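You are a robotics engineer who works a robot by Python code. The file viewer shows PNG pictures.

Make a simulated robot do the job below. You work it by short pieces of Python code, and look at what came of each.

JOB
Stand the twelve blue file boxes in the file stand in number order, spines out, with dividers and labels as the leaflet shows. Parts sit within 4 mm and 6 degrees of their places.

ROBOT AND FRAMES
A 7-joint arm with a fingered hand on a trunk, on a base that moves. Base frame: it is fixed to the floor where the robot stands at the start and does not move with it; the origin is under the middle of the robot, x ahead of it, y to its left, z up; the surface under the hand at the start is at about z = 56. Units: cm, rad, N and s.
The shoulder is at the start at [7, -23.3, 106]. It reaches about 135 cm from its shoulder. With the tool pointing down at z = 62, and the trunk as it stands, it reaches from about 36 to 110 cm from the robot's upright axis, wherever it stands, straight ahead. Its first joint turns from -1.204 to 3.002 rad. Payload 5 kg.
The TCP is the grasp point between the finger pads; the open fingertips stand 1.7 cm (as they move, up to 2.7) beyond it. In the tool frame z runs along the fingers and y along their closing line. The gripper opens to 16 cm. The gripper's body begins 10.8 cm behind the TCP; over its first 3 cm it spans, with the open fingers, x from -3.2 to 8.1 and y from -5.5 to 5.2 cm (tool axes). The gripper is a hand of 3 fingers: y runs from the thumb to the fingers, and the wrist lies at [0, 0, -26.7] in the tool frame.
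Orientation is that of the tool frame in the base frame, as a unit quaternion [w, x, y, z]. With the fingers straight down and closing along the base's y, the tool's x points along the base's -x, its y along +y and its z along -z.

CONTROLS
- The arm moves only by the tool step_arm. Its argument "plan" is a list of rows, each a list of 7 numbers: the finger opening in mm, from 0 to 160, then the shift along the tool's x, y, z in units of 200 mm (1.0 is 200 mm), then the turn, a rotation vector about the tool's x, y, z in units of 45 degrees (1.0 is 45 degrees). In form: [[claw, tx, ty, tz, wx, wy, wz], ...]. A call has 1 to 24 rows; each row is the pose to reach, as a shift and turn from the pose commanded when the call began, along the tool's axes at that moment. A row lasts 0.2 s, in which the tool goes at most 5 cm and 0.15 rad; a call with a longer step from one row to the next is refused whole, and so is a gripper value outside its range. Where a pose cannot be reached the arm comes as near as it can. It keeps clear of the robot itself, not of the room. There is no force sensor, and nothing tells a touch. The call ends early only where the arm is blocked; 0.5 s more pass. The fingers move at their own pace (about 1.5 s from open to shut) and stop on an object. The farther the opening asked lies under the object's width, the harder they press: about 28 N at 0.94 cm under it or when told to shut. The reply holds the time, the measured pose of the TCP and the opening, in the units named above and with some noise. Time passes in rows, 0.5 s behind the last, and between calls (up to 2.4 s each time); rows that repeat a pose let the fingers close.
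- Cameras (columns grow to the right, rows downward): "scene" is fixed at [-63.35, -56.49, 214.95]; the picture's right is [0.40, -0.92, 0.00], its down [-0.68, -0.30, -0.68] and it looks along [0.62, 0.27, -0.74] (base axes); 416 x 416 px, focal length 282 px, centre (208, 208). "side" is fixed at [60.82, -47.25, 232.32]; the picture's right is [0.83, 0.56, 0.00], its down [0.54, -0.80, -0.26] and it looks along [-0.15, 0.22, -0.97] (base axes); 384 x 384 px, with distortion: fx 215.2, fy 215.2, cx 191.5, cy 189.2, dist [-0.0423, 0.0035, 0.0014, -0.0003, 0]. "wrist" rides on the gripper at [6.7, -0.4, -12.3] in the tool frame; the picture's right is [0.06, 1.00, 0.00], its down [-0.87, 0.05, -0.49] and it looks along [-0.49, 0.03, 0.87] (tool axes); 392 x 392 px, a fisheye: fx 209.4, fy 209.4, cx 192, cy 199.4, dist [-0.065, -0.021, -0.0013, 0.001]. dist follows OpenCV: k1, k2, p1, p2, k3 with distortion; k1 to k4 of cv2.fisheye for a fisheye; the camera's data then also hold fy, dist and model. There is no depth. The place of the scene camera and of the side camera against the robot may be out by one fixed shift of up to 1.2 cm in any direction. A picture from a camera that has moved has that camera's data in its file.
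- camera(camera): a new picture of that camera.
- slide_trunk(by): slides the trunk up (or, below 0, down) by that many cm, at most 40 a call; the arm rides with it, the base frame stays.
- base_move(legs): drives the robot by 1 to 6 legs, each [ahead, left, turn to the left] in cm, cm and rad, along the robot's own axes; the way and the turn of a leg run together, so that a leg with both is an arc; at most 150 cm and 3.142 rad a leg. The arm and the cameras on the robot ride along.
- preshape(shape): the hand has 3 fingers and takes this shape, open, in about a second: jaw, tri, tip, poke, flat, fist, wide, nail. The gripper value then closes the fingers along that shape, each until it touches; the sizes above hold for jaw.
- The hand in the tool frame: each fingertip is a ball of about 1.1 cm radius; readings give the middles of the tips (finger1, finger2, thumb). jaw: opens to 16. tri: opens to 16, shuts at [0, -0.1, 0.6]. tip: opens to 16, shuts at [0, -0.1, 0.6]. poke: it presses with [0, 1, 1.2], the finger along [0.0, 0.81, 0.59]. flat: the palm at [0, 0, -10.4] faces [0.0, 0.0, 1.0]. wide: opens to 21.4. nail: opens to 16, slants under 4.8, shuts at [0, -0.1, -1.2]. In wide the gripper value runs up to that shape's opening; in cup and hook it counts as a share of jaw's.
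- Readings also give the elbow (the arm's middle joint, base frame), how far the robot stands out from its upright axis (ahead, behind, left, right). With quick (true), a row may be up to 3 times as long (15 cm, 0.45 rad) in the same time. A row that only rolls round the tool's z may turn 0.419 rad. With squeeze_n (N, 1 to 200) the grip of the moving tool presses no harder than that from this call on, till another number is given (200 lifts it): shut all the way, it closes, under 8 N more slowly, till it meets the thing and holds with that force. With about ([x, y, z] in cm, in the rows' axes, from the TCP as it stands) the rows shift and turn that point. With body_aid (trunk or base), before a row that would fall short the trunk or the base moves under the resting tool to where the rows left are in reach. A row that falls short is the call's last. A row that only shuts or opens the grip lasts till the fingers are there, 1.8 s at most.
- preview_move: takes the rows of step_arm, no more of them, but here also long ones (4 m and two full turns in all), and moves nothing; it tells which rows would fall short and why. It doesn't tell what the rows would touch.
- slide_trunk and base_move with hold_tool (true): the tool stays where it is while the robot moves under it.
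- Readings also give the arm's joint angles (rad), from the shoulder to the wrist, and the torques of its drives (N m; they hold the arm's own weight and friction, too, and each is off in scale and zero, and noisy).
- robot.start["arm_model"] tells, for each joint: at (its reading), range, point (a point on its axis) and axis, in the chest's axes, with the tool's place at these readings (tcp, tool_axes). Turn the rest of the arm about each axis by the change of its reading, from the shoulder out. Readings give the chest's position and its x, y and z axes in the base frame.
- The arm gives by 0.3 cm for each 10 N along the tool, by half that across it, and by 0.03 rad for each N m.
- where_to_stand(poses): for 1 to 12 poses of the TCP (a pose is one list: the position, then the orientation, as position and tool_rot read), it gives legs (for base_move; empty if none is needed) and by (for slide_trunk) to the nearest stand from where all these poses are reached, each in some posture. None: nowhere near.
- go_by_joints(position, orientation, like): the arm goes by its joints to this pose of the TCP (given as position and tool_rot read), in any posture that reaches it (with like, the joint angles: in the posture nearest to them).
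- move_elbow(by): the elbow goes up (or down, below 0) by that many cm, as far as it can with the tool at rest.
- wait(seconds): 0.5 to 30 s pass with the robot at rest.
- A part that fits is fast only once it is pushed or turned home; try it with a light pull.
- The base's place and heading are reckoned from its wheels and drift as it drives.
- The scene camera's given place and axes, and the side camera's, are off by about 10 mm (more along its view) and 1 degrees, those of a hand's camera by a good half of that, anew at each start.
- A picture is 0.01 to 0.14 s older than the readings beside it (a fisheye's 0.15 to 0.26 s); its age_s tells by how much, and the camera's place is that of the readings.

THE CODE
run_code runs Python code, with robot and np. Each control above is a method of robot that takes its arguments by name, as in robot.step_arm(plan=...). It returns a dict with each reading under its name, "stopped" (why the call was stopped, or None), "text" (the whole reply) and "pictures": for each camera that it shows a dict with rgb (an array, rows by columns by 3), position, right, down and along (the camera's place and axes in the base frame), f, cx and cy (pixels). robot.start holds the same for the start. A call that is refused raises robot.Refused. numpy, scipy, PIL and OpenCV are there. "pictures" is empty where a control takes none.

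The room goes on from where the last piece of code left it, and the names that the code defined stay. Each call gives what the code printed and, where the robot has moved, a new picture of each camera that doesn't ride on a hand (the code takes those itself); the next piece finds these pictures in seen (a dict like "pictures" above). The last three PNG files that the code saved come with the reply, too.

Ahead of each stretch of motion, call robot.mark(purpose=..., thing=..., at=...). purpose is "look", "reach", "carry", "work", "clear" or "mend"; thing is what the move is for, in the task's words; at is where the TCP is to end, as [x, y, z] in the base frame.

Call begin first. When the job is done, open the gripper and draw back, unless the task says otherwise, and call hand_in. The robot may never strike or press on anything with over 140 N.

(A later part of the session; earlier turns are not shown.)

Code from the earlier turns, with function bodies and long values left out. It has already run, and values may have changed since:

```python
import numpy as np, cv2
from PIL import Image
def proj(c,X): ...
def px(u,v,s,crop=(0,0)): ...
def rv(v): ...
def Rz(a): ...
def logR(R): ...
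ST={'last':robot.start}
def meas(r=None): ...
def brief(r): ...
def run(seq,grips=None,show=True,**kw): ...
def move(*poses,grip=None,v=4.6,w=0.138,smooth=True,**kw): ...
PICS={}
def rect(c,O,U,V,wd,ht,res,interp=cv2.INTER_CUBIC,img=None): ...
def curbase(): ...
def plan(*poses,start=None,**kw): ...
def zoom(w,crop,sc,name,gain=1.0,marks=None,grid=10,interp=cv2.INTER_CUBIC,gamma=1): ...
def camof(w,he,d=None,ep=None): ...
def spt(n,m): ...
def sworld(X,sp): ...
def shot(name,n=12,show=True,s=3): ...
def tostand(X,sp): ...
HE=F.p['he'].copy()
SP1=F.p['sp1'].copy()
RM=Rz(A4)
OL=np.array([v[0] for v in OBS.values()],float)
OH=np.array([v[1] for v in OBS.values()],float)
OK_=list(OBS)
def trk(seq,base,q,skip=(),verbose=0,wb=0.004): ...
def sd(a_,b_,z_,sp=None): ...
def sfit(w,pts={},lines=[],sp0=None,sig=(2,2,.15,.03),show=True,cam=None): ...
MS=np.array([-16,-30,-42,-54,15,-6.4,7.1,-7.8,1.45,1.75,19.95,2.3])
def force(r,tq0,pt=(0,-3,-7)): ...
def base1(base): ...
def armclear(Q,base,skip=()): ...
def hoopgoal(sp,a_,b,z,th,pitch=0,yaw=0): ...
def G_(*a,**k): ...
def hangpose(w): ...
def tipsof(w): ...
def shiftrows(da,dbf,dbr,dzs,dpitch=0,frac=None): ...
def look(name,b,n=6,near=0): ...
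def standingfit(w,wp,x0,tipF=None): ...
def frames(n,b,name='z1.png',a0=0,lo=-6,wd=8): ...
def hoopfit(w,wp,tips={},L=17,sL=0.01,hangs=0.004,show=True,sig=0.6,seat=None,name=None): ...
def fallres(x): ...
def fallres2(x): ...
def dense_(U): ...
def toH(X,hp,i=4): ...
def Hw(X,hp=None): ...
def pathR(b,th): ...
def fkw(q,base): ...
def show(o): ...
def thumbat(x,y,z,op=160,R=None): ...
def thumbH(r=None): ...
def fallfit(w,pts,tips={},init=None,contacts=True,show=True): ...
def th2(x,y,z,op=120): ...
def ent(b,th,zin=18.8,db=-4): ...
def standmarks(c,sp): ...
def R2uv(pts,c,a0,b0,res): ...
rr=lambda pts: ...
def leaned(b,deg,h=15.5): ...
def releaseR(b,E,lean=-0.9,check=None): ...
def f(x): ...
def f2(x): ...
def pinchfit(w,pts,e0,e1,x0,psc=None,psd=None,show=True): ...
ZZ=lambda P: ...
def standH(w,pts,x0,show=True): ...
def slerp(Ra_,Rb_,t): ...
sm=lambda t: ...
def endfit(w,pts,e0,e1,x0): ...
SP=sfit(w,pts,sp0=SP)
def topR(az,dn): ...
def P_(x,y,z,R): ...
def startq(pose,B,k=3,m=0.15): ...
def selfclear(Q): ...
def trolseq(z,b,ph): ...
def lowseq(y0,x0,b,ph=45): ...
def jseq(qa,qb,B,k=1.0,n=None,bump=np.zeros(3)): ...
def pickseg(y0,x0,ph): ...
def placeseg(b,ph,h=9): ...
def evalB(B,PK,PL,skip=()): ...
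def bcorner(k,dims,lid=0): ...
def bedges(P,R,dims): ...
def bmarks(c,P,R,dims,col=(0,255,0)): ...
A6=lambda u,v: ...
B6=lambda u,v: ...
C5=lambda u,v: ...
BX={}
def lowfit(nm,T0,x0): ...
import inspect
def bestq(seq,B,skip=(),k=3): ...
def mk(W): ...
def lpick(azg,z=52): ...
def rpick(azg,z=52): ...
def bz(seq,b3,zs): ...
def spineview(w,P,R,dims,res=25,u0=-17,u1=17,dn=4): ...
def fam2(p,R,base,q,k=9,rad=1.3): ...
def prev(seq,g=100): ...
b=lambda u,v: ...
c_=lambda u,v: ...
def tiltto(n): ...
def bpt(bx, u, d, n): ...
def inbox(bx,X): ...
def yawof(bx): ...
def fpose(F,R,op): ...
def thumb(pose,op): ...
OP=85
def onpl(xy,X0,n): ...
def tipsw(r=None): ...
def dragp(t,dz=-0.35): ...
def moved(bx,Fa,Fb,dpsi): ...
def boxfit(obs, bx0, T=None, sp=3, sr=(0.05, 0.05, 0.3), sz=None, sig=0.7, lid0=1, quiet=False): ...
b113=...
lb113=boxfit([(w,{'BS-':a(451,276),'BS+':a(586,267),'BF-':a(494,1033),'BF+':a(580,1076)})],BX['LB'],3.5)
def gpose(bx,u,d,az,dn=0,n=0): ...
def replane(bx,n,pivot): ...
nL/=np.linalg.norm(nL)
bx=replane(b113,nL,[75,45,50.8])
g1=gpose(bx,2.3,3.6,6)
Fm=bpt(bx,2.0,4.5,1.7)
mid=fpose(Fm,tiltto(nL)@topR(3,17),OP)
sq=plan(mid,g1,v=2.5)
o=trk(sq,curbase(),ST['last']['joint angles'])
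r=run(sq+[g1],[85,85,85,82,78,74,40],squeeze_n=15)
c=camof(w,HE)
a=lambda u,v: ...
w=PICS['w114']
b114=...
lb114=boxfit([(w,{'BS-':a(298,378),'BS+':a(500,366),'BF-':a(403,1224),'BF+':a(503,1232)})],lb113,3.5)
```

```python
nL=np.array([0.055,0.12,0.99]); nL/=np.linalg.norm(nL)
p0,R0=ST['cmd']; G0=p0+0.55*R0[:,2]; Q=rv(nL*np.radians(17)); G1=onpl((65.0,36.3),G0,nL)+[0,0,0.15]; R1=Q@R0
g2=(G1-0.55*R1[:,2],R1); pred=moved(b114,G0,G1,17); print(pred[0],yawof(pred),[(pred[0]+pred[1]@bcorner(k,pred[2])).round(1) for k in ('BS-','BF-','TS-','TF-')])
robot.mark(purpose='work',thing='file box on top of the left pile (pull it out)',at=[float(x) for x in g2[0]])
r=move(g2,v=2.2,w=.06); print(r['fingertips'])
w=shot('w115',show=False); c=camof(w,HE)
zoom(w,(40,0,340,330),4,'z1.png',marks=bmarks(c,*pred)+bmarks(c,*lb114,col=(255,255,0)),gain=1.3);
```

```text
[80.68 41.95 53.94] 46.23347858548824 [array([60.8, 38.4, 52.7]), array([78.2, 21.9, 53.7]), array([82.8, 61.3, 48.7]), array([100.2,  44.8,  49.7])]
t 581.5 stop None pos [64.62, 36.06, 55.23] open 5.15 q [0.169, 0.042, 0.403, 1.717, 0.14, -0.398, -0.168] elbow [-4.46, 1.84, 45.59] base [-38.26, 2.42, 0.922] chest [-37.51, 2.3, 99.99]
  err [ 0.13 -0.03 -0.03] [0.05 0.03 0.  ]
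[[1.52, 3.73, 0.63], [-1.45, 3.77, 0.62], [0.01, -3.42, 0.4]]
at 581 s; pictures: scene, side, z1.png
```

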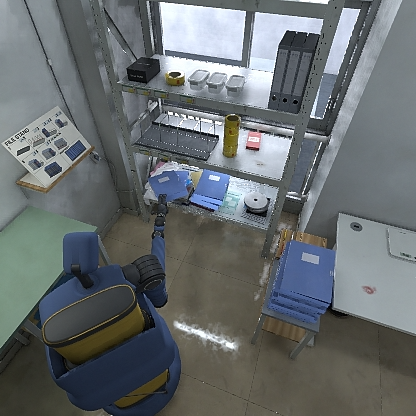

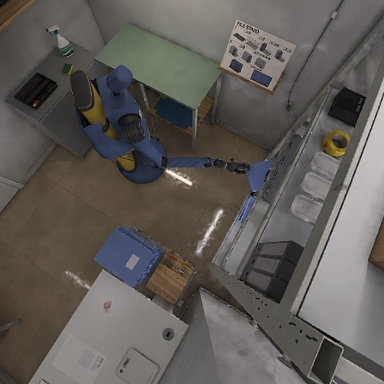

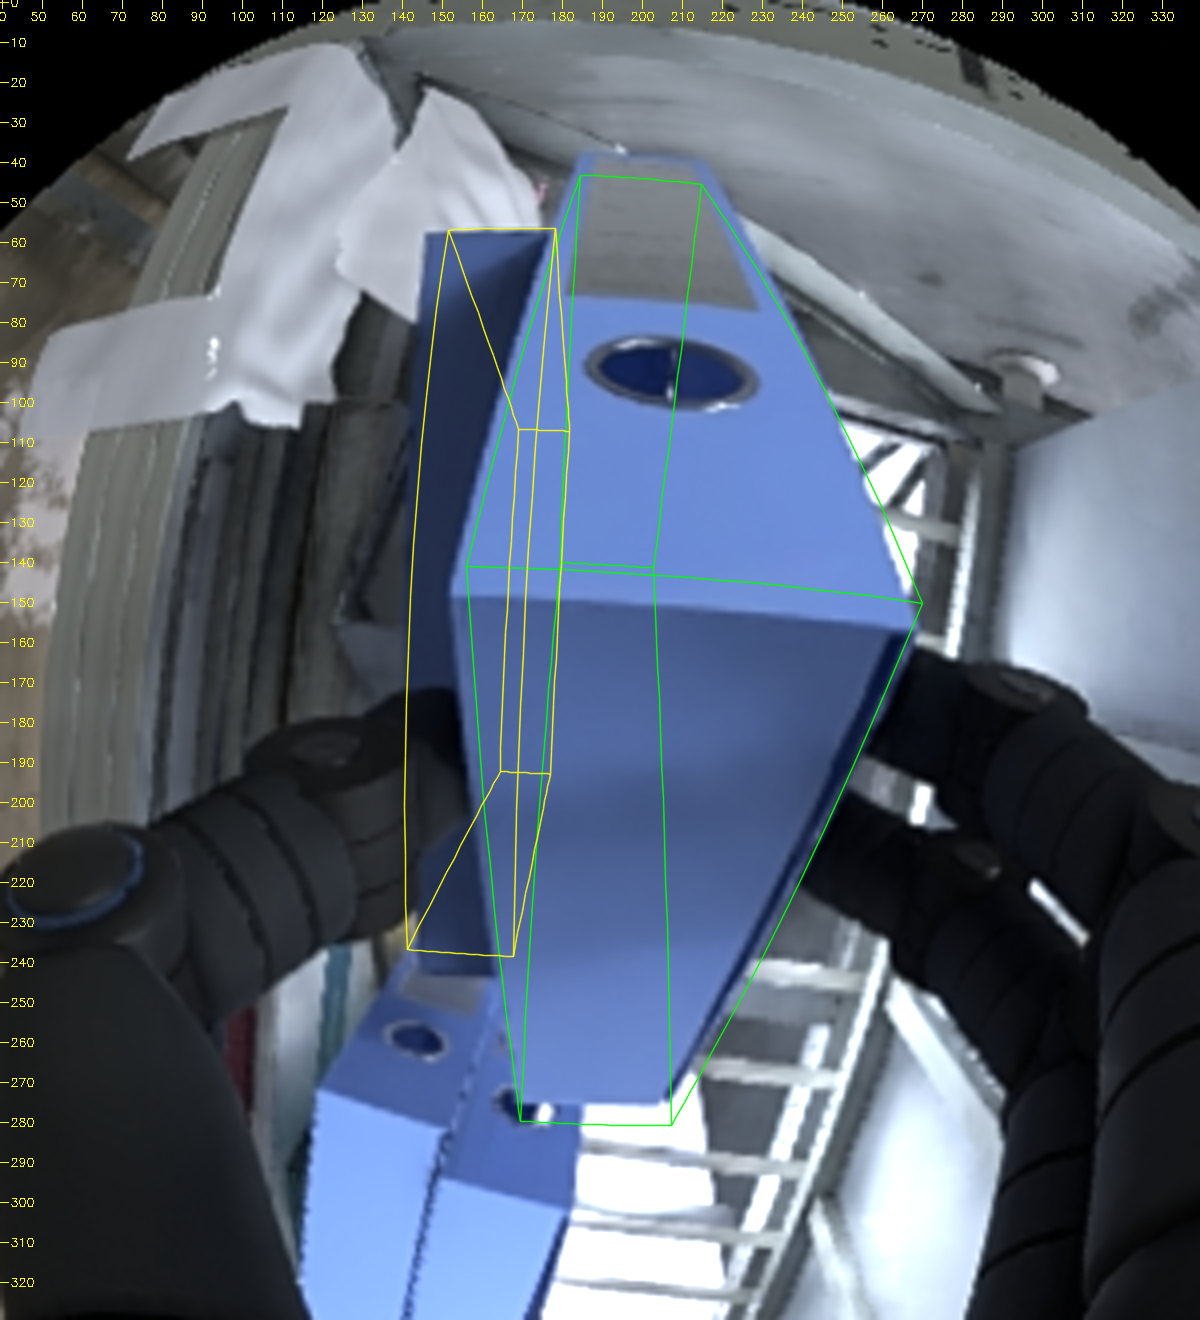

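```python
w=PICS['w115']
b115=boxfit([(w,{'BS-':a(452,596),'BS+':a(917,633),'TS-':a(581,152),'TS+':a(703,158),'BF-':a(517,1102),'BF+':a(670,1103)})],pred,5.5)
lb115=boxfit([(w,{'BS-':a(426,233),'BS+':a(547,230),'BF-':a(422,973)})],lb114,3.5,sr=(.01,.01,.3),sz=.3)
print(inbox(b115,tipsw())); print('centre over lower box',inbox(lb115,b115[0]))
def spinegrasp(bx,ph,u,d): return gpose(bx,u,d,yawof(bx)-90+ph)
for ph,u,d in ((35,10.5,6.0),(30,11,6.5),(40,10,5.3)):
    g=spinegrasp(b115,ph,u,d); print(ph,g[0],'thumb in LB',inbox(lb115,thumb(g,55)),'palm',inbox(b115,g[0]+np.array([[-3.5,0,-10.4],[3.5,0,-10.4],[6.7,0,-12.3],[8.1,0,-10.8]])@g[1].T).tolist())
    pre=(g[0]-9*g[1][:,2],g[1]); print('   ',show(trk(mk([meas(),pre,g]),curbase(),ST['last']['joint angles'])))
```

```text
c [80.3 42.6 53.8] yaw 49.2 n [0.05 0.12 0.99] lid 1.0 rms px 0.4 BS- [60.7 38.  52.7]
c [90.4 42.8 48.9] yaw 14.8 n [0.04 0.13 0.99] lid 1.0 rms px 0.2 BS- [71.8 50.  46.8]
[[ 2.   3.2  0.8]
 [ 0.7  5.9  0.8]
 [ 1.1  4.5 -6.4]]
centre over lower box [ 5.8 10.2  2.8]
35 [71.66 42.37 54.31] thumb in LB [-2.2  8.3 -1. ] palm [[1.4, -1.0, -2.8], [7.1, -5.0, -2.8], [8.7, -8.4, -2.7], [10.7, -7.9, -2.7]]
    {'ok': True, 'q': array([ 0.55, -0.09,  0.4 ,  1.22,  0.7 ,  0.04, -0.42]), 'm': 0.2, 'cl': (4.0, 'green', 2)}
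30 [72.37 42.47 54.26] thumb in LB [-1.5  8.4 -1. ] palm [[2.5, -1.3, -2.8], [8.6, -4.7, -2.7], [10.4, -8.0, -2.7], [12.4, -7.4, -2.7]]
    {'ok': True, 'q': array([ 0.61, -0.08,  0.39,  1.11,  0.8 ,  0.11, -0.39]), 'm': 0.23, 'cl': (3.8, 'green', 3)}
40 [70.8  42.41 54.35] thumb in LB [-3.  8. -1.] palm [[0.3, -0.9, -2.8], [5.7, -5.3, -2.8], [6.9, -8.9, -2.7], [8.9, -8.6, -2.7]]
    {'ok': True, 'q': array([ 0.49, -0.07,  0.36,  1.3 ,  0.64, -0.06, -0.4 ]), 'm': 0.25, 'cl': (6.9, 'green', 2)}
at 581 s; pictures: none, as the robot has not moved
```

```python
bx=b115; gL=spinegrasp(bx,35,10.5,6.0)
w1=spinegrasp(bx,48,4.5,2.6); w2=spinegrasp(bx,35,9.5,1.2)
sq=[ST['cmd']]+plan(w1,w2,v=3,w=.11); print(len(sq),show(trk(sq,curbase(),ST['last']['joint angles'])))
robot.mark(purpose='reach',thing='spine of the file box on the left pile',at=[float(x) for x in gL[0]])
r=run(sq,[85]+[90]*(len(sq)-1))
w=shot('w116',n=16,show=False); c=camof(w,HE)
zoom(w,(40,0,340,330),4,'z1.png',marks=bmarks(c,*bx)+bmarks(c,*lb115,col=(255,255,0)),gain=1.3)
def labelview(w,bx,res=60,u0=9,u1=31.5,name='z2.png'):
    P,R,D=bx; c=camof(w,HE); dn=D[2]/2; O=P+R@np.array([u1-16,12,-dn])
    im=rect(dict(c,rgb=w['rgb']),O,R[:,2],-R[:,0],2*dn,u1-u0,res,interp=cv2.INTER_LANCZOS4).mean(2)
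    bg=cv2.medianBlur(np.clip(im,0,255).astype(np.uint8),int(res*1.2)//2*2+1).astype(np.float32)+1
    out=np.clip((im/bg-0.7)/0.38*255,0,255).astype(np.uint8)
    if name: Image.fromarray(out).save(name)
    return out
labelview(w,bx);
```

```text
8 {'ok': True, 'q': array([ 0.51, -0.11,  0.31,  1.26,  0.79,  0.02, -0.4 ]), 'm': 0.29, 'cl': (6.7, 'green', 7)}
t 584.5 stop None pos [67.51, 44.64, 54.29] open 8.95 q [0.511, -0.138, 0.346, 1.29, 0.761, 0.042, -0.442] elbow [-2.48, 22.13, 53.04] base [-38.26, 2.41, 0.922] chest [-37.61, 2.44, 100.04]
  err [ 0.15 -0.1   0.04] [ 0.05 -0.1  -0.04]
at 585 s; pictures: scene, side, z1.png, z2.png
```

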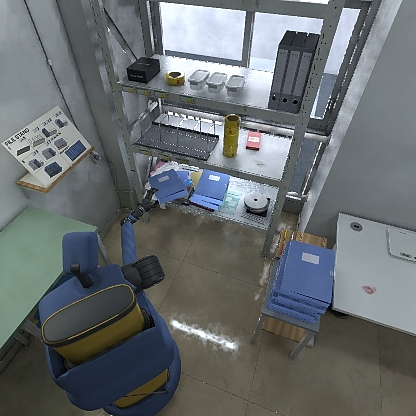

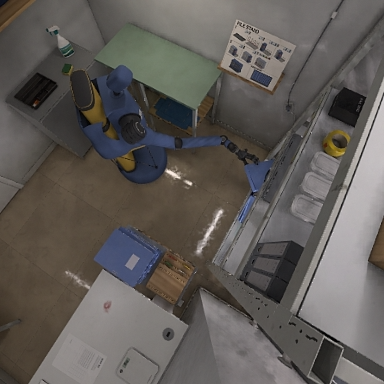

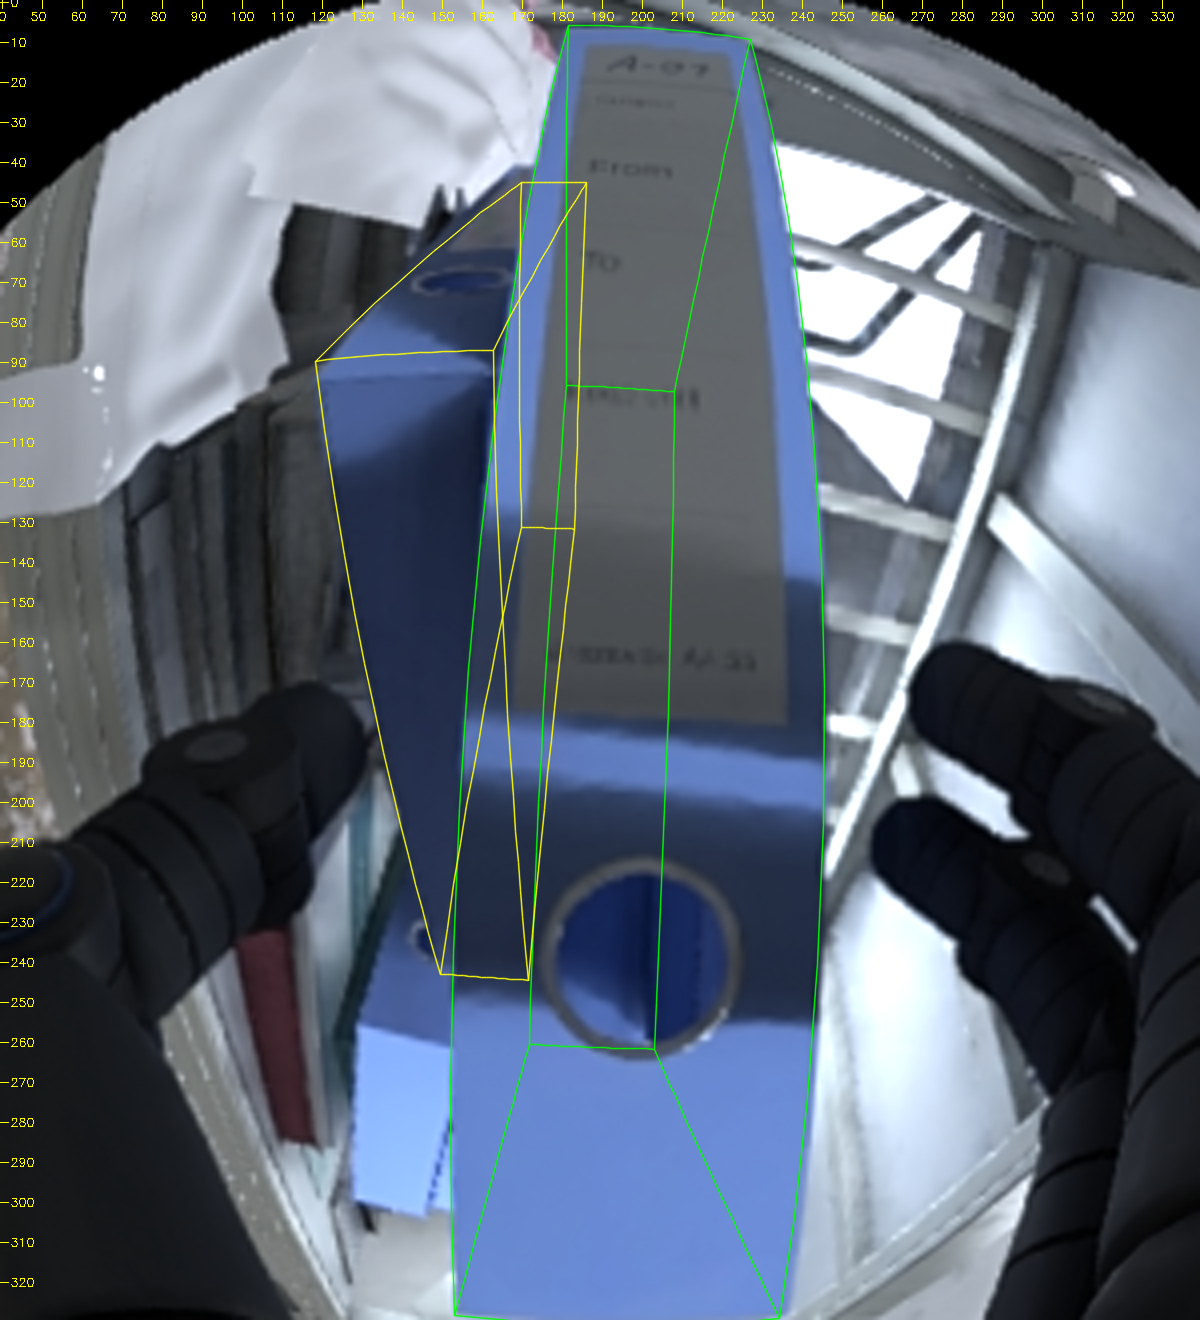

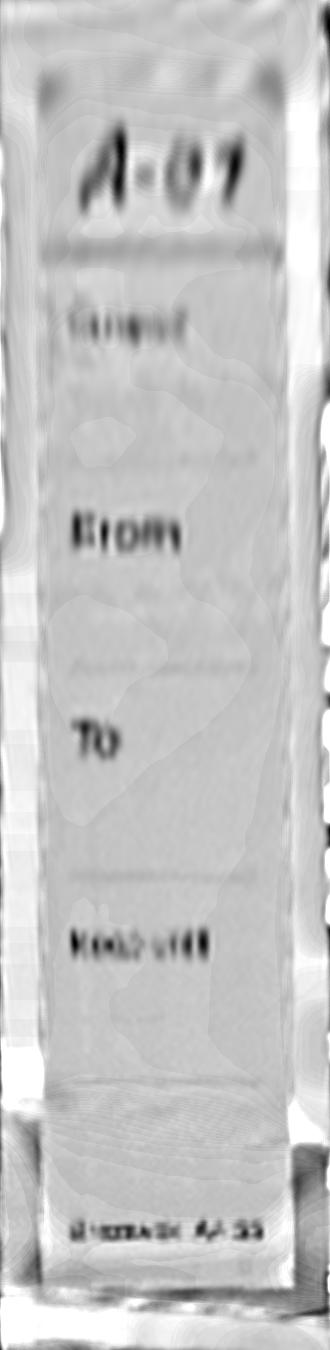

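```python
gL=spinegrasp(bx,35,10.5,6.6)
sq=plan(gL,v=2.5); r=run(sq,[88,84,78][-len(sq):] if len(sq)<=3 else 80,show=False); tq_open=np.array(r['joint torques'])
r=run([gL],[35],squeeze_n=200); print(r['fingertips'],force(r,tq_open,(0,0,.6))); print(inbox(bx,tipsw()))
w=shot('w117',show=False); c=camof(w,HE)
zoom(w,(40,0,340,392),3,'z1.png',marks=bmarks(c,*bx),gain=1.3);
```

```text
t 586.7 stop None pos [72.3, 41.85, 54.16] open 5.13 q [0.534, -0.077, 0.379, 1.246, 0.717, 0.014, -0.414] elbow [1.51, 21.26, 53.85] base [-38.25, 2.42, 0.922] chest [-37.57, 2.42, 100.04]
  err [ 0.19 -0.14 -0.17] [ 0.11 -0.03  0.23]
[[1.45, 3.53, 0.59], [-1.61, 3.63, 0.59], [0.01, -3.55, 0.32]] (array([-0.7, -0.3,  0.7]), array([ 0.1,  0.3, -0.6,  0.5,  0.1, -0. , -0.1]))
[[11.7  6.   0.6]
 [ 9.2  7.8  0.7]
 [10.4  6.6 -6.5]]
at 587 s; pictures: scene, side, z1.png
```

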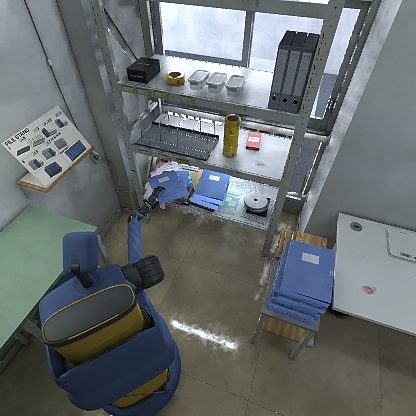

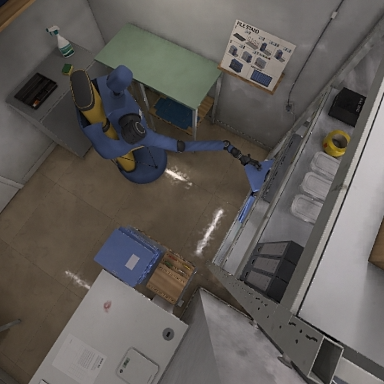

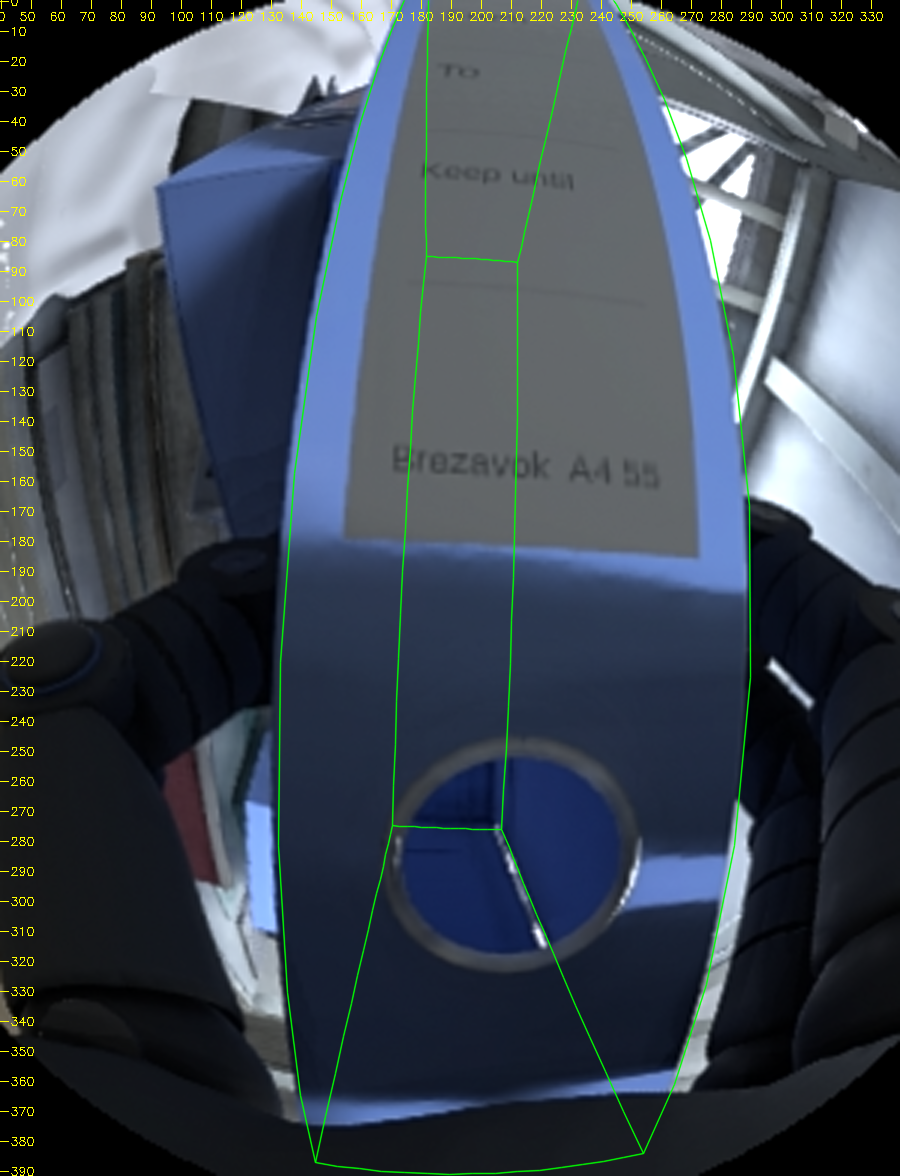

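```python
SP_old=SP.copy(); SP=SP+np.array([-0.35,1.15,0,0]); AZ=np.degrees(SP[3])
def inhand(bx,pose=None):
    p,R=pose or meas(); return (R.T@(bx[0]-p),R.T@bx[1],bx[2])
def held(hb,pose): return (pose[0]+pose[1]@hb[0],pose[1]@hb[1],hb[2])
def toolfor(hb,P,Rb): R=Rb@hb[1].T; return (np.array(P)-R@hb[0],R)
def upR(yaw=0,lean=0,nod=0):  # yaw: fore edge to the left; lean: top to the right; nod: top forward
    return Rz(SP[3]+np.radians(yaw))@rv(np.array([np.radians(lean),0,0]))@rv(np.array([0,np.radians(nod),0]))@np.array([[0,-1,0],[0,0,-1],[1,0,0.]])
def standpose(hb,afore,b,z=0,yaw=0,lean=0,nod=0):  # middle of the bottom fore edge at (afore,b,z)
    Rb=upR(yaw,lean,nod); return toolfor(hb,sd(afore,b,z,SP)-Rb@np.array([-16,-12,0]),Rb)
def boxpts(bx): return np.vstack(bedges(*bx))
def obsdist(X,skip=()):
    X1=sworld(tostand(X,SP),SP1); pu=(X1@RM)[:,None]; d=np.linalg.norm(np.maximum(0,np.maximum(OL-pu,pu-OH)),axis=-1)
    for k in skip: d[:,OK_.index(k)]=99
    i=np.unravel_index(d.argmin(),d.shape); return round(float(d[i]),1),OK_[i[1]]
def bdist(X,bx): l=np.abs((X-bx[0])@bx[1])-bx[2]/2; return round(float((np.linalg.norm(np.maximum(l,0),axis=1)+np.minimum(l.max(1),0)).min()),1)
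def carrycheck(seq,hb,others=(),q=None,B=None,k=1,skip=()):
    o=trk(seq,B or curbase(),ST['last']['joint angles'] if q is None else q,skip); print(show(o))
    for i in range(0,len(seq),k):
        X=boxpts(held(hb,seq[i])); print(i,seq[i][0].round(),obsdist(X,skip),[bdist(X,b_) for b_ in others],o['Q'][i] if o['ok'] else '')
    return o
hb=inhand(bx); print(hb[0],np.degrees(logR(hb[1])))
p0,R0=ST['cmd']; pre=standpose(hb,-13,-4.6,1.2); print(pre[0])
W=[P_(*(p0+[-1.5,-0.5,4]),R0),P_(58,35,64,slerp(R0,pre[1],.12)),P_(48,36,76,slerp(R0,pre[1],.5)),P_(49,48,94,slerp(R0,pre[1],.92)),pre]
sq=plan(*W); o=carrycheck(sq,hb,[lb115,BX['RT']])
```

```text
[1.49 0.17 7.93] [-86.91 -27.4  -27.58]
[ 55.36  57.2  103.53]
{'ok': True, 'q': array([ 0.69, -0.17,  0.14,  1.6 ,  0.51,  0.18,  0.92]), 'm': 0.21, 'cl': (1.2, 'green', 19)}
0 [71. 42. 57.] (3.9, 'postL') [2.0, 4.9] [ 0.54 -0.07  0.36  1.27  0.73 -0.02 -0.43]
1 [69. 41. 60.] (4.9, 'postL') [5.0, 6.2] [ 0.49 -0.1   0.34  1.41  0.74 -0.08 -0.48]
2 [65. 38. 61.] (6.9, 'postL') [5.9, 7.5] [ 0.42 -0.13  0.34  1.55  0.73 -0.12 -0.48]
3 [61. 36. 62.] (10.3, 'postL') [6.7, 9.1] [ 0.34 -0.15  0.31  1.68  0.71 -0.16 -0.44]
4 [57. 35. 64.] (13.0, 'sh1') [9.2, 11.8] [ 0.27 -0.18  0.29  1.8   0.69 -0.18 -0.37]
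5 [54. 35. 67.] (8.5, 'sh1') [12.7, 15.1] [ 0.23 -0.19  0.26  1.89  0.66 -0.19 -0.27]
6 [52. 35. 69.] (4.6, 'sh1') [15.8, 17.6] [ 0.19 -0.19  0.23  1.95  0.63 -0.18 -0.15]
7 [50. 35. 71.] (1.7, 'sh1') [18.3, 19.5] [ 0.16 -0.19  0.21  1.99  0.6  -0.17 -0.03]
8 [48. 36. 74.] (3.0, 'sh1') [20.1, 20.8] [ 0.15 -0.19  0.19  2.03  0.57 -0.15  0.1 ]
9 [48. 36. 76.] (4.1, 'sh1') [20.7, 21.7] [ 0.15 -0.18  0.19  2.05  0.54 -0.14  0.22]
10 [48. 37. 79.] (4.9, 'sh1') [20.9, 23.1] [ 0.17 -0.17  0.18  2.05  0.52 -0.12  0.34]
11 [48. 38. 82.] (6.5, 'sh1') [21.7, 25.3] [ 0.2  -0.16  0.17  2.03  0.51 -0.08  0.45]
12 [48. 40. 85.] (8.3, 'sh1') [23.3, 27.8] [ 0.25 -0.16  0.16  2.    0.49 -0.04  0.56]
13 [48. 43. 88.] (9.3, 'sh1') [25.8, 31.4] [ 0.3  -0.17  0.15  1.96  0.48  0.02  0.66]
14 [49. 46. 91.] (9.6, 'sh1') [29.5, 36.2] [ 0.37 -0.18  0.14  1.91  0.48  0.07  0.75]
15 [49. 49. 95.] (9.3, 'sh1') [33.5, 41.1] [ 0.44 -0.18  0.12  1.86  0.49  0.11  0.81]
16 [51. 51. 98.] (7.8, 'sh1') [37.0, 45.5] [ 0.52 -0.18  0.12  1.79  0.51  0.13  0.86]
17 [ 53.  54. 101.] (5.3, 'sh1') [40.1, 49.4] [ 0.6  -0.18  0.13  1.7   0.51  0.15  0.89]
18 [ 55.  56. 103.] (3.5, 'sh1') [42.2, 52.1] [ 0.66 -0.17  0.14  1.64  0.51  0.17  0.91]
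19 [ 55.  57. 104.] (2.8, 'sh1') [43.3, 53.4] [ 0.69 -0.17  0.14  1.6   0.51  0.18  0.92]
at 587 s; pictures: none, as the robot has not moved
```

```python
B=curbase(); q=np.array(ST['last']['joint angles'])
print('now'); Qn=fam2(*meas(),B,q,k=7)
print('pre'); fam2(*pre,B,o['q'],k=8)
W=[P_(*(p0+[-1.5,-0.5,4]),R0),P_(56,32,63,slerp(R0,pre[1],.08)),P_(46,29,74,slerp(R0,pre[1],.48)),P_(48,42,93,slerp(R0,pre[1],.92)),pre]
sq=plan(*W)
for q2 in (-0.07,0.1,0.25):
    qs=Qn[np.abs(Qn[:,1]-q2).argmin()]; print(q2,show(trk(sq,B,qs)))
o=carrycheck(sq,hb,[lb115,BX['RT']],k=2)
```

```text
now
    [ 0.89 -0.38  1.3   1.27 -0.04  0.22 -1.08] m 0.02 E [-4.4 38.2 67.2] self 26 cl -3
    [ 0.64 -0.23  0.73  1.25  0.43  0.15 -0.66] m 0.17 E [-2.8 28.3 57.5] self 20 cl 6
    [ 0.55 -0.08  0.41  1.22  0.69  0.03 -0.42] m 0.32 E [ 1.1 21.6 54.2] self 18 cl 10
    [ 0.51  0.08  0.11  1.18  0.89 -0.13 -0.21] m 0.48 E [ 6.3 15.5 53.2] self 20 cl 16
    [ 0.51  0.22 -0.15  1.14  1.04 -0.3  -0.04] m 0.43 E [11.5 10.9 54. ] self 24 cl 18
    [ 0.55  0.38 -0.46  1.11  1.17 -0.52  0.13] m 0.29 E [17.6  6.9 56.9] self 29 cl 18
    [ 0.65  0.53 -0.84  1.08  1.27 -0.8   0.33] m 0.19 E [24.   4.3 61.9] self 35 cl 18
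pre
    [ 0.75 -0.38  0.44  1.62  0.17  0.24  0.71] m 0.02 E [-8.1 36.5 64.1] self 23 cl -5
    [ 0.71 -0.26  0.26  1.61  0.38  0.21  0.84] m 0.15 E [-3.4 32.5 61.1] self 23 cl -2
    [ 0.69 -0.14  0.1   1.6   0.55  0.17  0.94] m 0.26 E [ 1.3 29.  59.6] self 23 cl 2
    [ 0.69 -0.02 -0.06  1.58  0.73  0.11  1.05] m 0.39 E [ 6.4 25.5 59.2] self 25 cl 6
    [ 0.71  0.11 -0.23  1.56  0.91  0.03  1.15] m 0.51 E [12.  22.  60.1] self 28 cl 11
    [ 0.75  0.23 -0.4   1.54  1.07 -0.07  1.24] m 0.40 E [17.4 19.  62.3] self 32 cl 11
    [ 0.82  0.36 -0.62  1.51  1.25 -0.2   1.33] m 0.22 E [23.  16.3 66.2] self 36 cl 11
    [ 0.95  0.48 -0.9   1.47  1.44 -0.37  1.41] m 0.03 E [28.5 14.2 72.2] self 41 cl 11
-0.07 {'ok': True, 'q': array([ 0.69, -0.15,  0.11,  1.6 ,  0.54,  0.17,  0.94]), 'm': 0.2, 'cl': (1.8, 'green', 21)}
0.1 {'ok': True, 'q': array([ 0.69, -0.03, -0.05,  1.58,  0.71,  0.11,  1.04]), 'm': 0.37, 'cl': (5.9, 'green', 22)}
0.25 {'ok': True, 'q': array([ 0.7 ,  0.09, -0.2 ,  1.57,  0.88,  0.04,  1.14]), 'm': 0.24, 'cl': (9.9, 'green', 21)}
{'ok': True, 'q': array([ 0.69, -0.14,  0.1 ,  1.6 ,  0.55,  0.17,  0.94]), 'm': 0.21, 'cl': (2.1, 'green', 21)}
0 [72. 42. 56.] (3.8, 'postL') [1.9, 4.9] [ 0.54 -0.07  0.36  1.27  0.73 -0.01 -0.43]
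2 [65. 38. 61.] (7.1, 'postL') [5.3, 7.2] [ 0.42 -0.13  0.33  1.54  0.74 -0.12 -0.5 ]
4 [58. 33. 62.] (14.5, 'postL') [6.4, 9.6] [ 0.27 -0.17  0.3   1.78  0.73 -0.18 -0.48]
6 [51. 30. 66.] (10.5, 'sh1') [12.5, 14.9] [ 0.14 -0.19  0.25  1.98  0.67 -0.22 -0.31]
8 [48. 29. 70.] (4.9, 'sh1') [18.7, 19.1] [ 0.06 -0.19  0.23  2.09  0.58 -0.21 -0.04]
10 [46. 29. 74.] (6.2, 'sh1') [22.4, 21.5] [ 0.03 -0.16  0.22  2.15  0.52 -0.18  0.22]
12 [46. 31. 79.] (7.6, 'sh1') [22.6, 22.3] [ 0.07 -0.13  0.2   2.15  0.49 -0.14  0.46]
14 [47. 35. 85.] (10.6, 'sh1') [24.3, 26.4] [ 0.16 -0.14  0.19  2.1   0.46 -0.06  0.66]
16 [48. 40. 91.] (11.1, 'sh1') [29.9, 33.8] [ 0.3  -0.15  0.16  2.01  0.46  0.03  0.81]
18 [50. 47. 97.] (9.0, 'sh1') [36.0, 42.0] [ 0.45 -0.16  0.13  1.89  0.49  0.08  0.86]
20 [ 53.  53. 102.] (4.9, 'sh1') [40.8, 49.6] [ 0.61 -0.15  0.12  1.71  0.52  0.14  0.92]
22 [ 55.  57. 104.] (2.8, 'sh1') [43.3, 53.4] [ 0.69 -0.14  0.1   1.6   0.55  0.17  0.94]
at 587 s; pictures: none, as the robot has not moved
```

```python
robot.mark(purpose='carry',thing='file box A-01',at=[float(x) for x in standpose(hb,9.5,-3.25,0)[0]])
tq1=np.array(ST['last']['joint torques'])
r=move(W[0],v=2.5); print(r['fingertips'],force(r,tq1,hb[0]))
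w=shot('w118',show=False); c=camof(w,HE)
zoom(w,(40,0,340,392),3,'z1.png',marks=bmarks(c,*held(hb,w['tp'])),gain=1.3)
r=robot.move_elbow(by=-2.5); ST['last']=r; brief(r)
```

```text
t 587.6 stop None pos [70.77, 41.4, 58.12] open 5.06 q [0.52, -0.096, 0.361, 1.354, 0.74, -0.054, -0.482] elbow [0.1, 20.91, 53.09] base [-38.26, 2.42, 0.922] chest [-37.57, 2.43, 100.04]
  err [ 0.16 -0.09 -0.21] [0.02 0.43 0.09]
[[1.45, 3.53, 0.59], [-1.61, 3.63, 0.59], [0.01, -3.55, 0.32]] (array([0.6, 1.1, 1.6]), array([ 2.6, -0.3, -0.6,  0.7, -0.4,  0.6,  0. ]))
t 588.7 stop None pos [70.73, 41.53, 58.23] open 5.06 q [0.489, 0.031, 0.155, 1.326, 0.895, -0.157, -0.344] elbow [4.37, 16.28, 52.09] base [-38.26, 2.42, 0.922] chest [-37.62, 2.54, 99.91]
at 589 s; pictures: scene, side, z1.png
```

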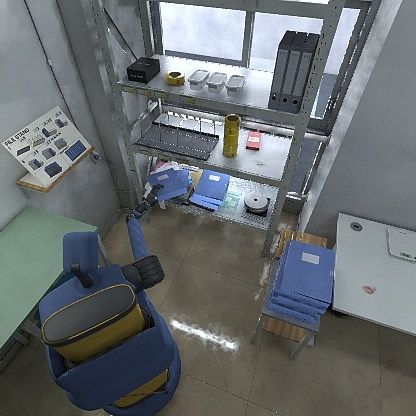

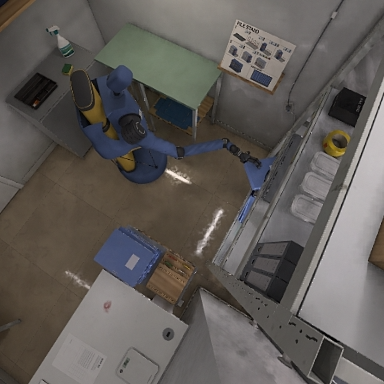

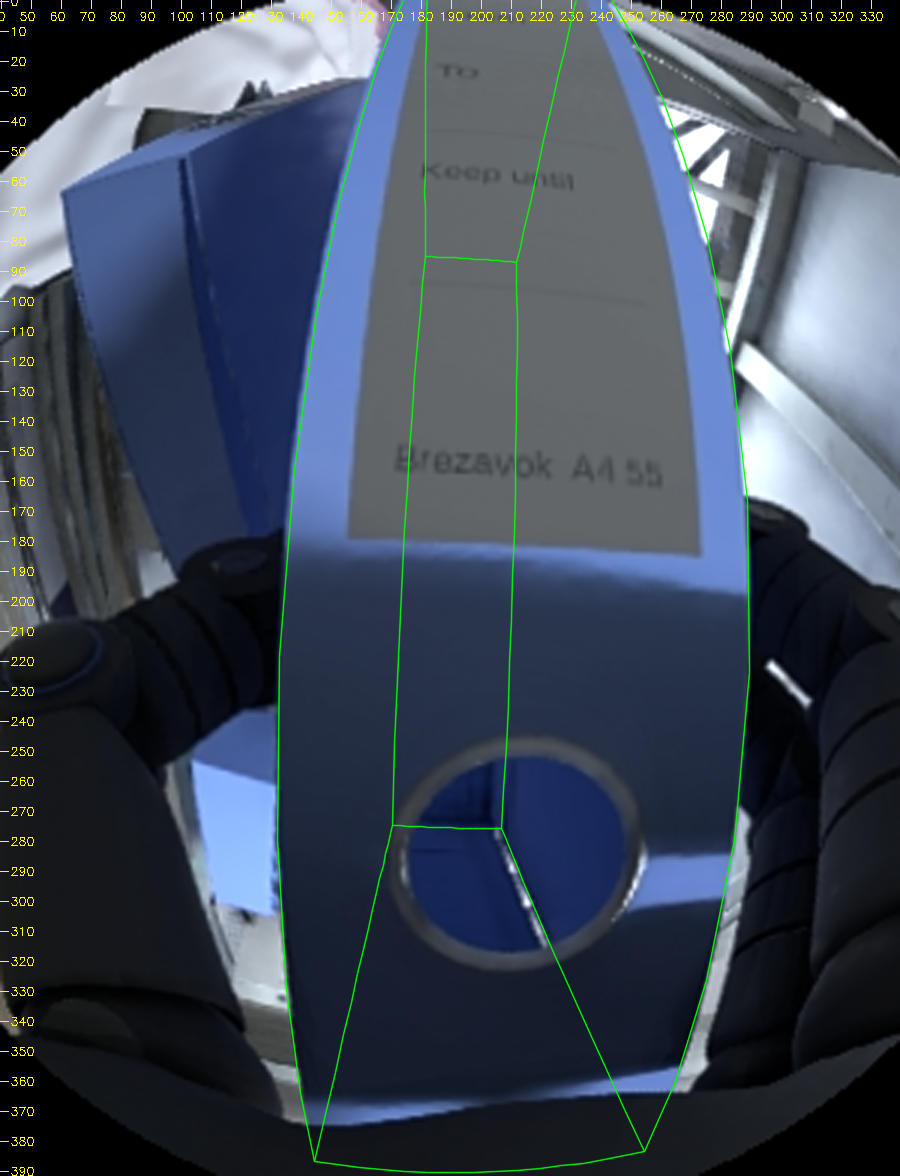

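```python
sq=plan(*W[1:]); o=trk(sq,curbase(),ST['last']['joint angles']); print(len(sq),show(o))
n1=len(sq)-4
r=run(sq[:n1]); print(armclear(np.array(r['joint angles']),curbase()),o['Q'][n1-1])
w=shot('w119',show=False); c=camof(w,HE)
zoom(w,(0,0,392,392),3,'z1.png',marks=bmarks(c,*held(hb,w['tp']))+standmarks(c,SP),gain=1.3); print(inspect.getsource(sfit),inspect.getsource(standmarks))
```

```text
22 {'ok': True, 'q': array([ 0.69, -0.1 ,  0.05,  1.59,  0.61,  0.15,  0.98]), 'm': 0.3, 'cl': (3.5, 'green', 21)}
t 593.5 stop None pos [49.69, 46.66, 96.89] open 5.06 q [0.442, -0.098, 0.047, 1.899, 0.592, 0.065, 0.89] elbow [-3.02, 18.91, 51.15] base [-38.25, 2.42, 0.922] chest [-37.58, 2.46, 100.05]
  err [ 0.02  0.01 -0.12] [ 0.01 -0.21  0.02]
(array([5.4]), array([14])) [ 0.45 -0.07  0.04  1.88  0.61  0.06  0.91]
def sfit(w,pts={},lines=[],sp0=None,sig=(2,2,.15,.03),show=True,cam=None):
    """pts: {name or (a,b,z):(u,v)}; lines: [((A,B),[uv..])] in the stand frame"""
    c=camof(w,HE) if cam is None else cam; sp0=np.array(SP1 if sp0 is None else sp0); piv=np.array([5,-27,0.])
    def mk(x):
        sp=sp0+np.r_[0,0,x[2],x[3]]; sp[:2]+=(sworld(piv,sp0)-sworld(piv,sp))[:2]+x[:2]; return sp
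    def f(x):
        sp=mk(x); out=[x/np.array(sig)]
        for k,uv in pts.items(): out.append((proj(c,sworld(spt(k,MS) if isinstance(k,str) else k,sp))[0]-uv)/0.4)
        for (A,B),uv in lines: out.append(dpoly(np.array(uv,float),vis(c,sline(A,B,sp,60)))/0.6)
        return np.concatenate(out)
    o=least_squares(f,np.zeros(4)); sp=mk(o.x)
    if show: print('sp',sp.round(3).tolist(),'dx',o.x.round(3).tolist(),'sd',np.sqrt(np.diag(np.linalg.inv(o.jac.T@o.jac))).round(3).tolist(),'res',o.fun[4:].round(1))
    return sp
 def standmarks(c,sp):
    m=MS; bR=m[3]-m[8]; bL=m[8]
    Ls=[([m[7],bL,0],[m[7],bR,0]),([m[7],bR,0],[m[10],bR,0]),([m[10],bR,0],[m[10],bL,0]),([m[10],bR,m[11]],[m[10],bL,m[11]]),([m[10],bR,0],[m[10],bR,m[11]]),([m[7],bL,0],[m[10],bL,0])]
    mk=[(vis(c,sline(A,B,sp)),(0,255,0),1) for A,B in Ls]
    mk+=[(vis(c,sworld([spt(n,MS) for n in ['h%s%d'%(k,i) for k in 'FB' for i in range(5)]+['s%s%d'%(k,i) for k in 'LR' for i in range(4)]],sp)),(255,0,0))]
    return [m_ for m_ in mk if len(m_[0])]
at 594 s; pictures: scene, side, z1.png
```

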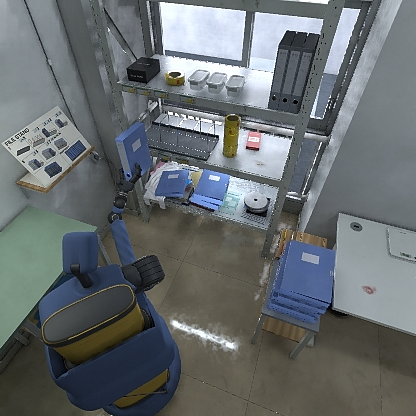

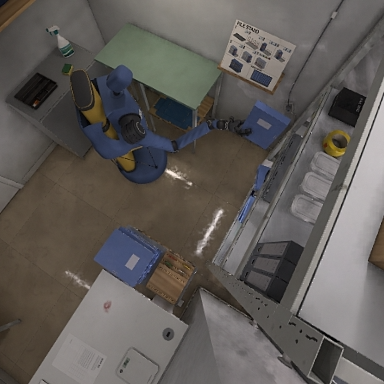

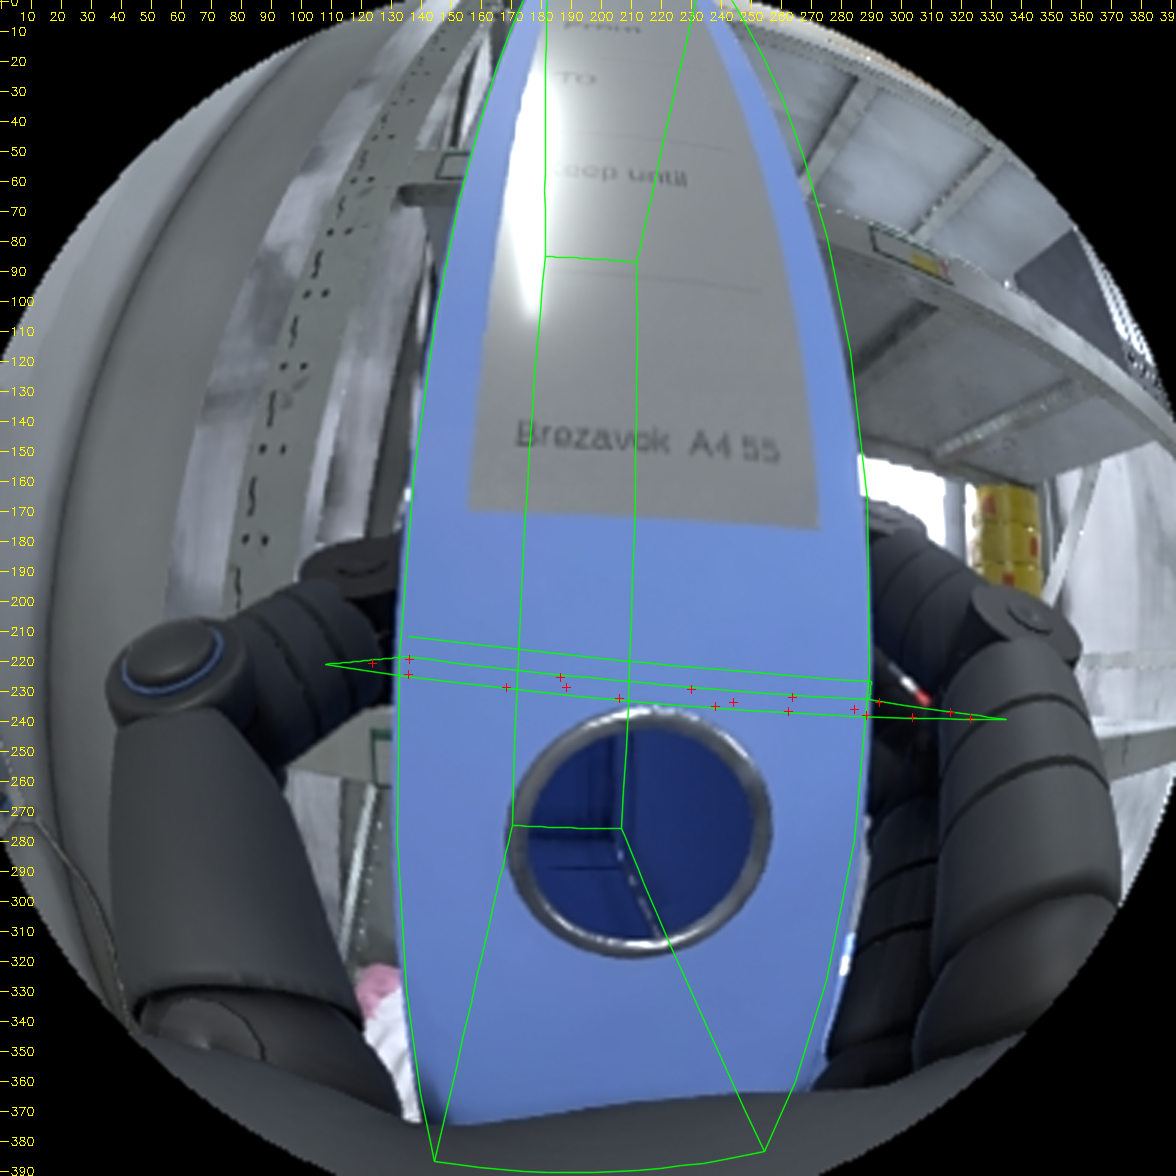

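```python
tg=sd(-10.3,6,18,SP)
for k,w_ in PICS.items():
    c=camof(w_,HE); d=tg-np.array(c['position']); D=np.linalg.norm(d); ang=np.degrees(np.arccos(d@np.array(c['along'])/D))
    if ang<58 and D<90: print(k,w_['epoch'],round(D),round(ang),np.round(c['position']),proj(c,tg)[0].round())
print(SP1,SP_old,MS,ST['epoch'],PICS['w104']['epoch'],PICS['w103']['epoch'])
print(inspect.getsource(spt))
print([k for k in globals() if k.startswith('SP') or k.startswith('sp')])
```

```text
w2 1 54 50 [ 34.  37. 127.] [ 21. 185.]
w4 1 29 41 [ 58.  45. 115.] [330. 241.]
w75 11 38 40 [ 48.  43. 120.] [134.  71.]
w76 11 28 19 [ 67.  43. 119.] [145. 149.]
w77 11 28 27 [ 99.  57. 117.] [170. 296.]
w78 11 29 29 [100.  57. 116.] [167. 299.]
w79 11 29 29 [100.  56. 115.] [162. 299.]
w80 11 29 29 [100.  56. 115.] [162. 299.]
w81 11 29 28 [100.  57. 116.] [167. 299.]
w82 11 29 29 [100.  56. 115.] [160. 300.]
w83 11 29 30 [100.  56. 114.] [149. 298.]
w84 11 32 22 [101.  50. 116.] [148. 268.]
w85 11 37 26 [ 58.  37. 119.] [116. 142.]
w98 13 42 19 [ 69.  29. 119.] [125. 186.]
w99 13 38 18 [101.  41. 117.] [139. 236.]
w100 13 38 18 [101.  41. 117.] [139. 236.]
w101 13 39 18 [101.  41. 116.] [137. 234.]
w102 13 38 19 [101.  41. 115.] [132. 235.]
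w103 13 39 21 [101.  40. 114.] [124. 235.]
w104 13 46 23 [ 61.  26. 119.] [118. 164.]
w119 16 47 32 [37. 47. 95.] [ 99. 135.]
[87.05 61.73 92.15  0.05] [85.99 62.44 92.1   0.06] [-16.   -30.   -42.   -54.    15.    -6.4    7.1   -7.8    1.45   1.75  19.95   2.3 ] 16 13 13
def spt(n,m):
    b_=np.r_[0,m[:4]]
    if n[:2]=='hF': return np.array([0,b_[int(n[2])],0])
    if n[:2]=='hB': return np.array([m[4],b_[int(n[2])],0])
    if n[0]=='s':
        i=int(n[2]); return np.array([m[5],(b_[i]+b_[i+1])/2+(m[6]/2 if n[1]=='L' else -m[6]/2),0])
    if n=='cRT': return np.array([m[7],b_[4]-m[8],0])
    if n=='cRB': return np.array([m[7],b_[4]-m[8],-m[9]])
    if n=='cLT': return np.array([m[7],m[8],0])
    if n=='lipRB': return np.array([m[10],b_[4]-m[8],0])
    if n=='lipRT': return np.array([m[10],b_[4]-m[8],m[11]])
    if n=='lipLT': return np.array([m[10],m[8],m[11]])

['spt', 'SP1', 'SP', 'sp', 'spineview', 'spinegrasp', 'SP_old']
at 594 s; pictures: none, as the robot has not moved
```

```python
zoom(PICS['w104'],(0,0,392,392),3,'z1.png',gain=1.2,marks=standmarks(camof(PICS['w104'],HE),SP_old),grid=20)
zoom(PICS['w4'],(0,0,392,392),3,'z2.png',gain=1.2,marks=standmarks(camof(PICS['w4'],HE),SP1),grid=20)
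zoom(PICS['w76'],(0,0,392,392),3,'z3.png',gain=1.2,grid=20);
```

```text
at 594 s; pictures: z1.png, z2.png, z3.png
```

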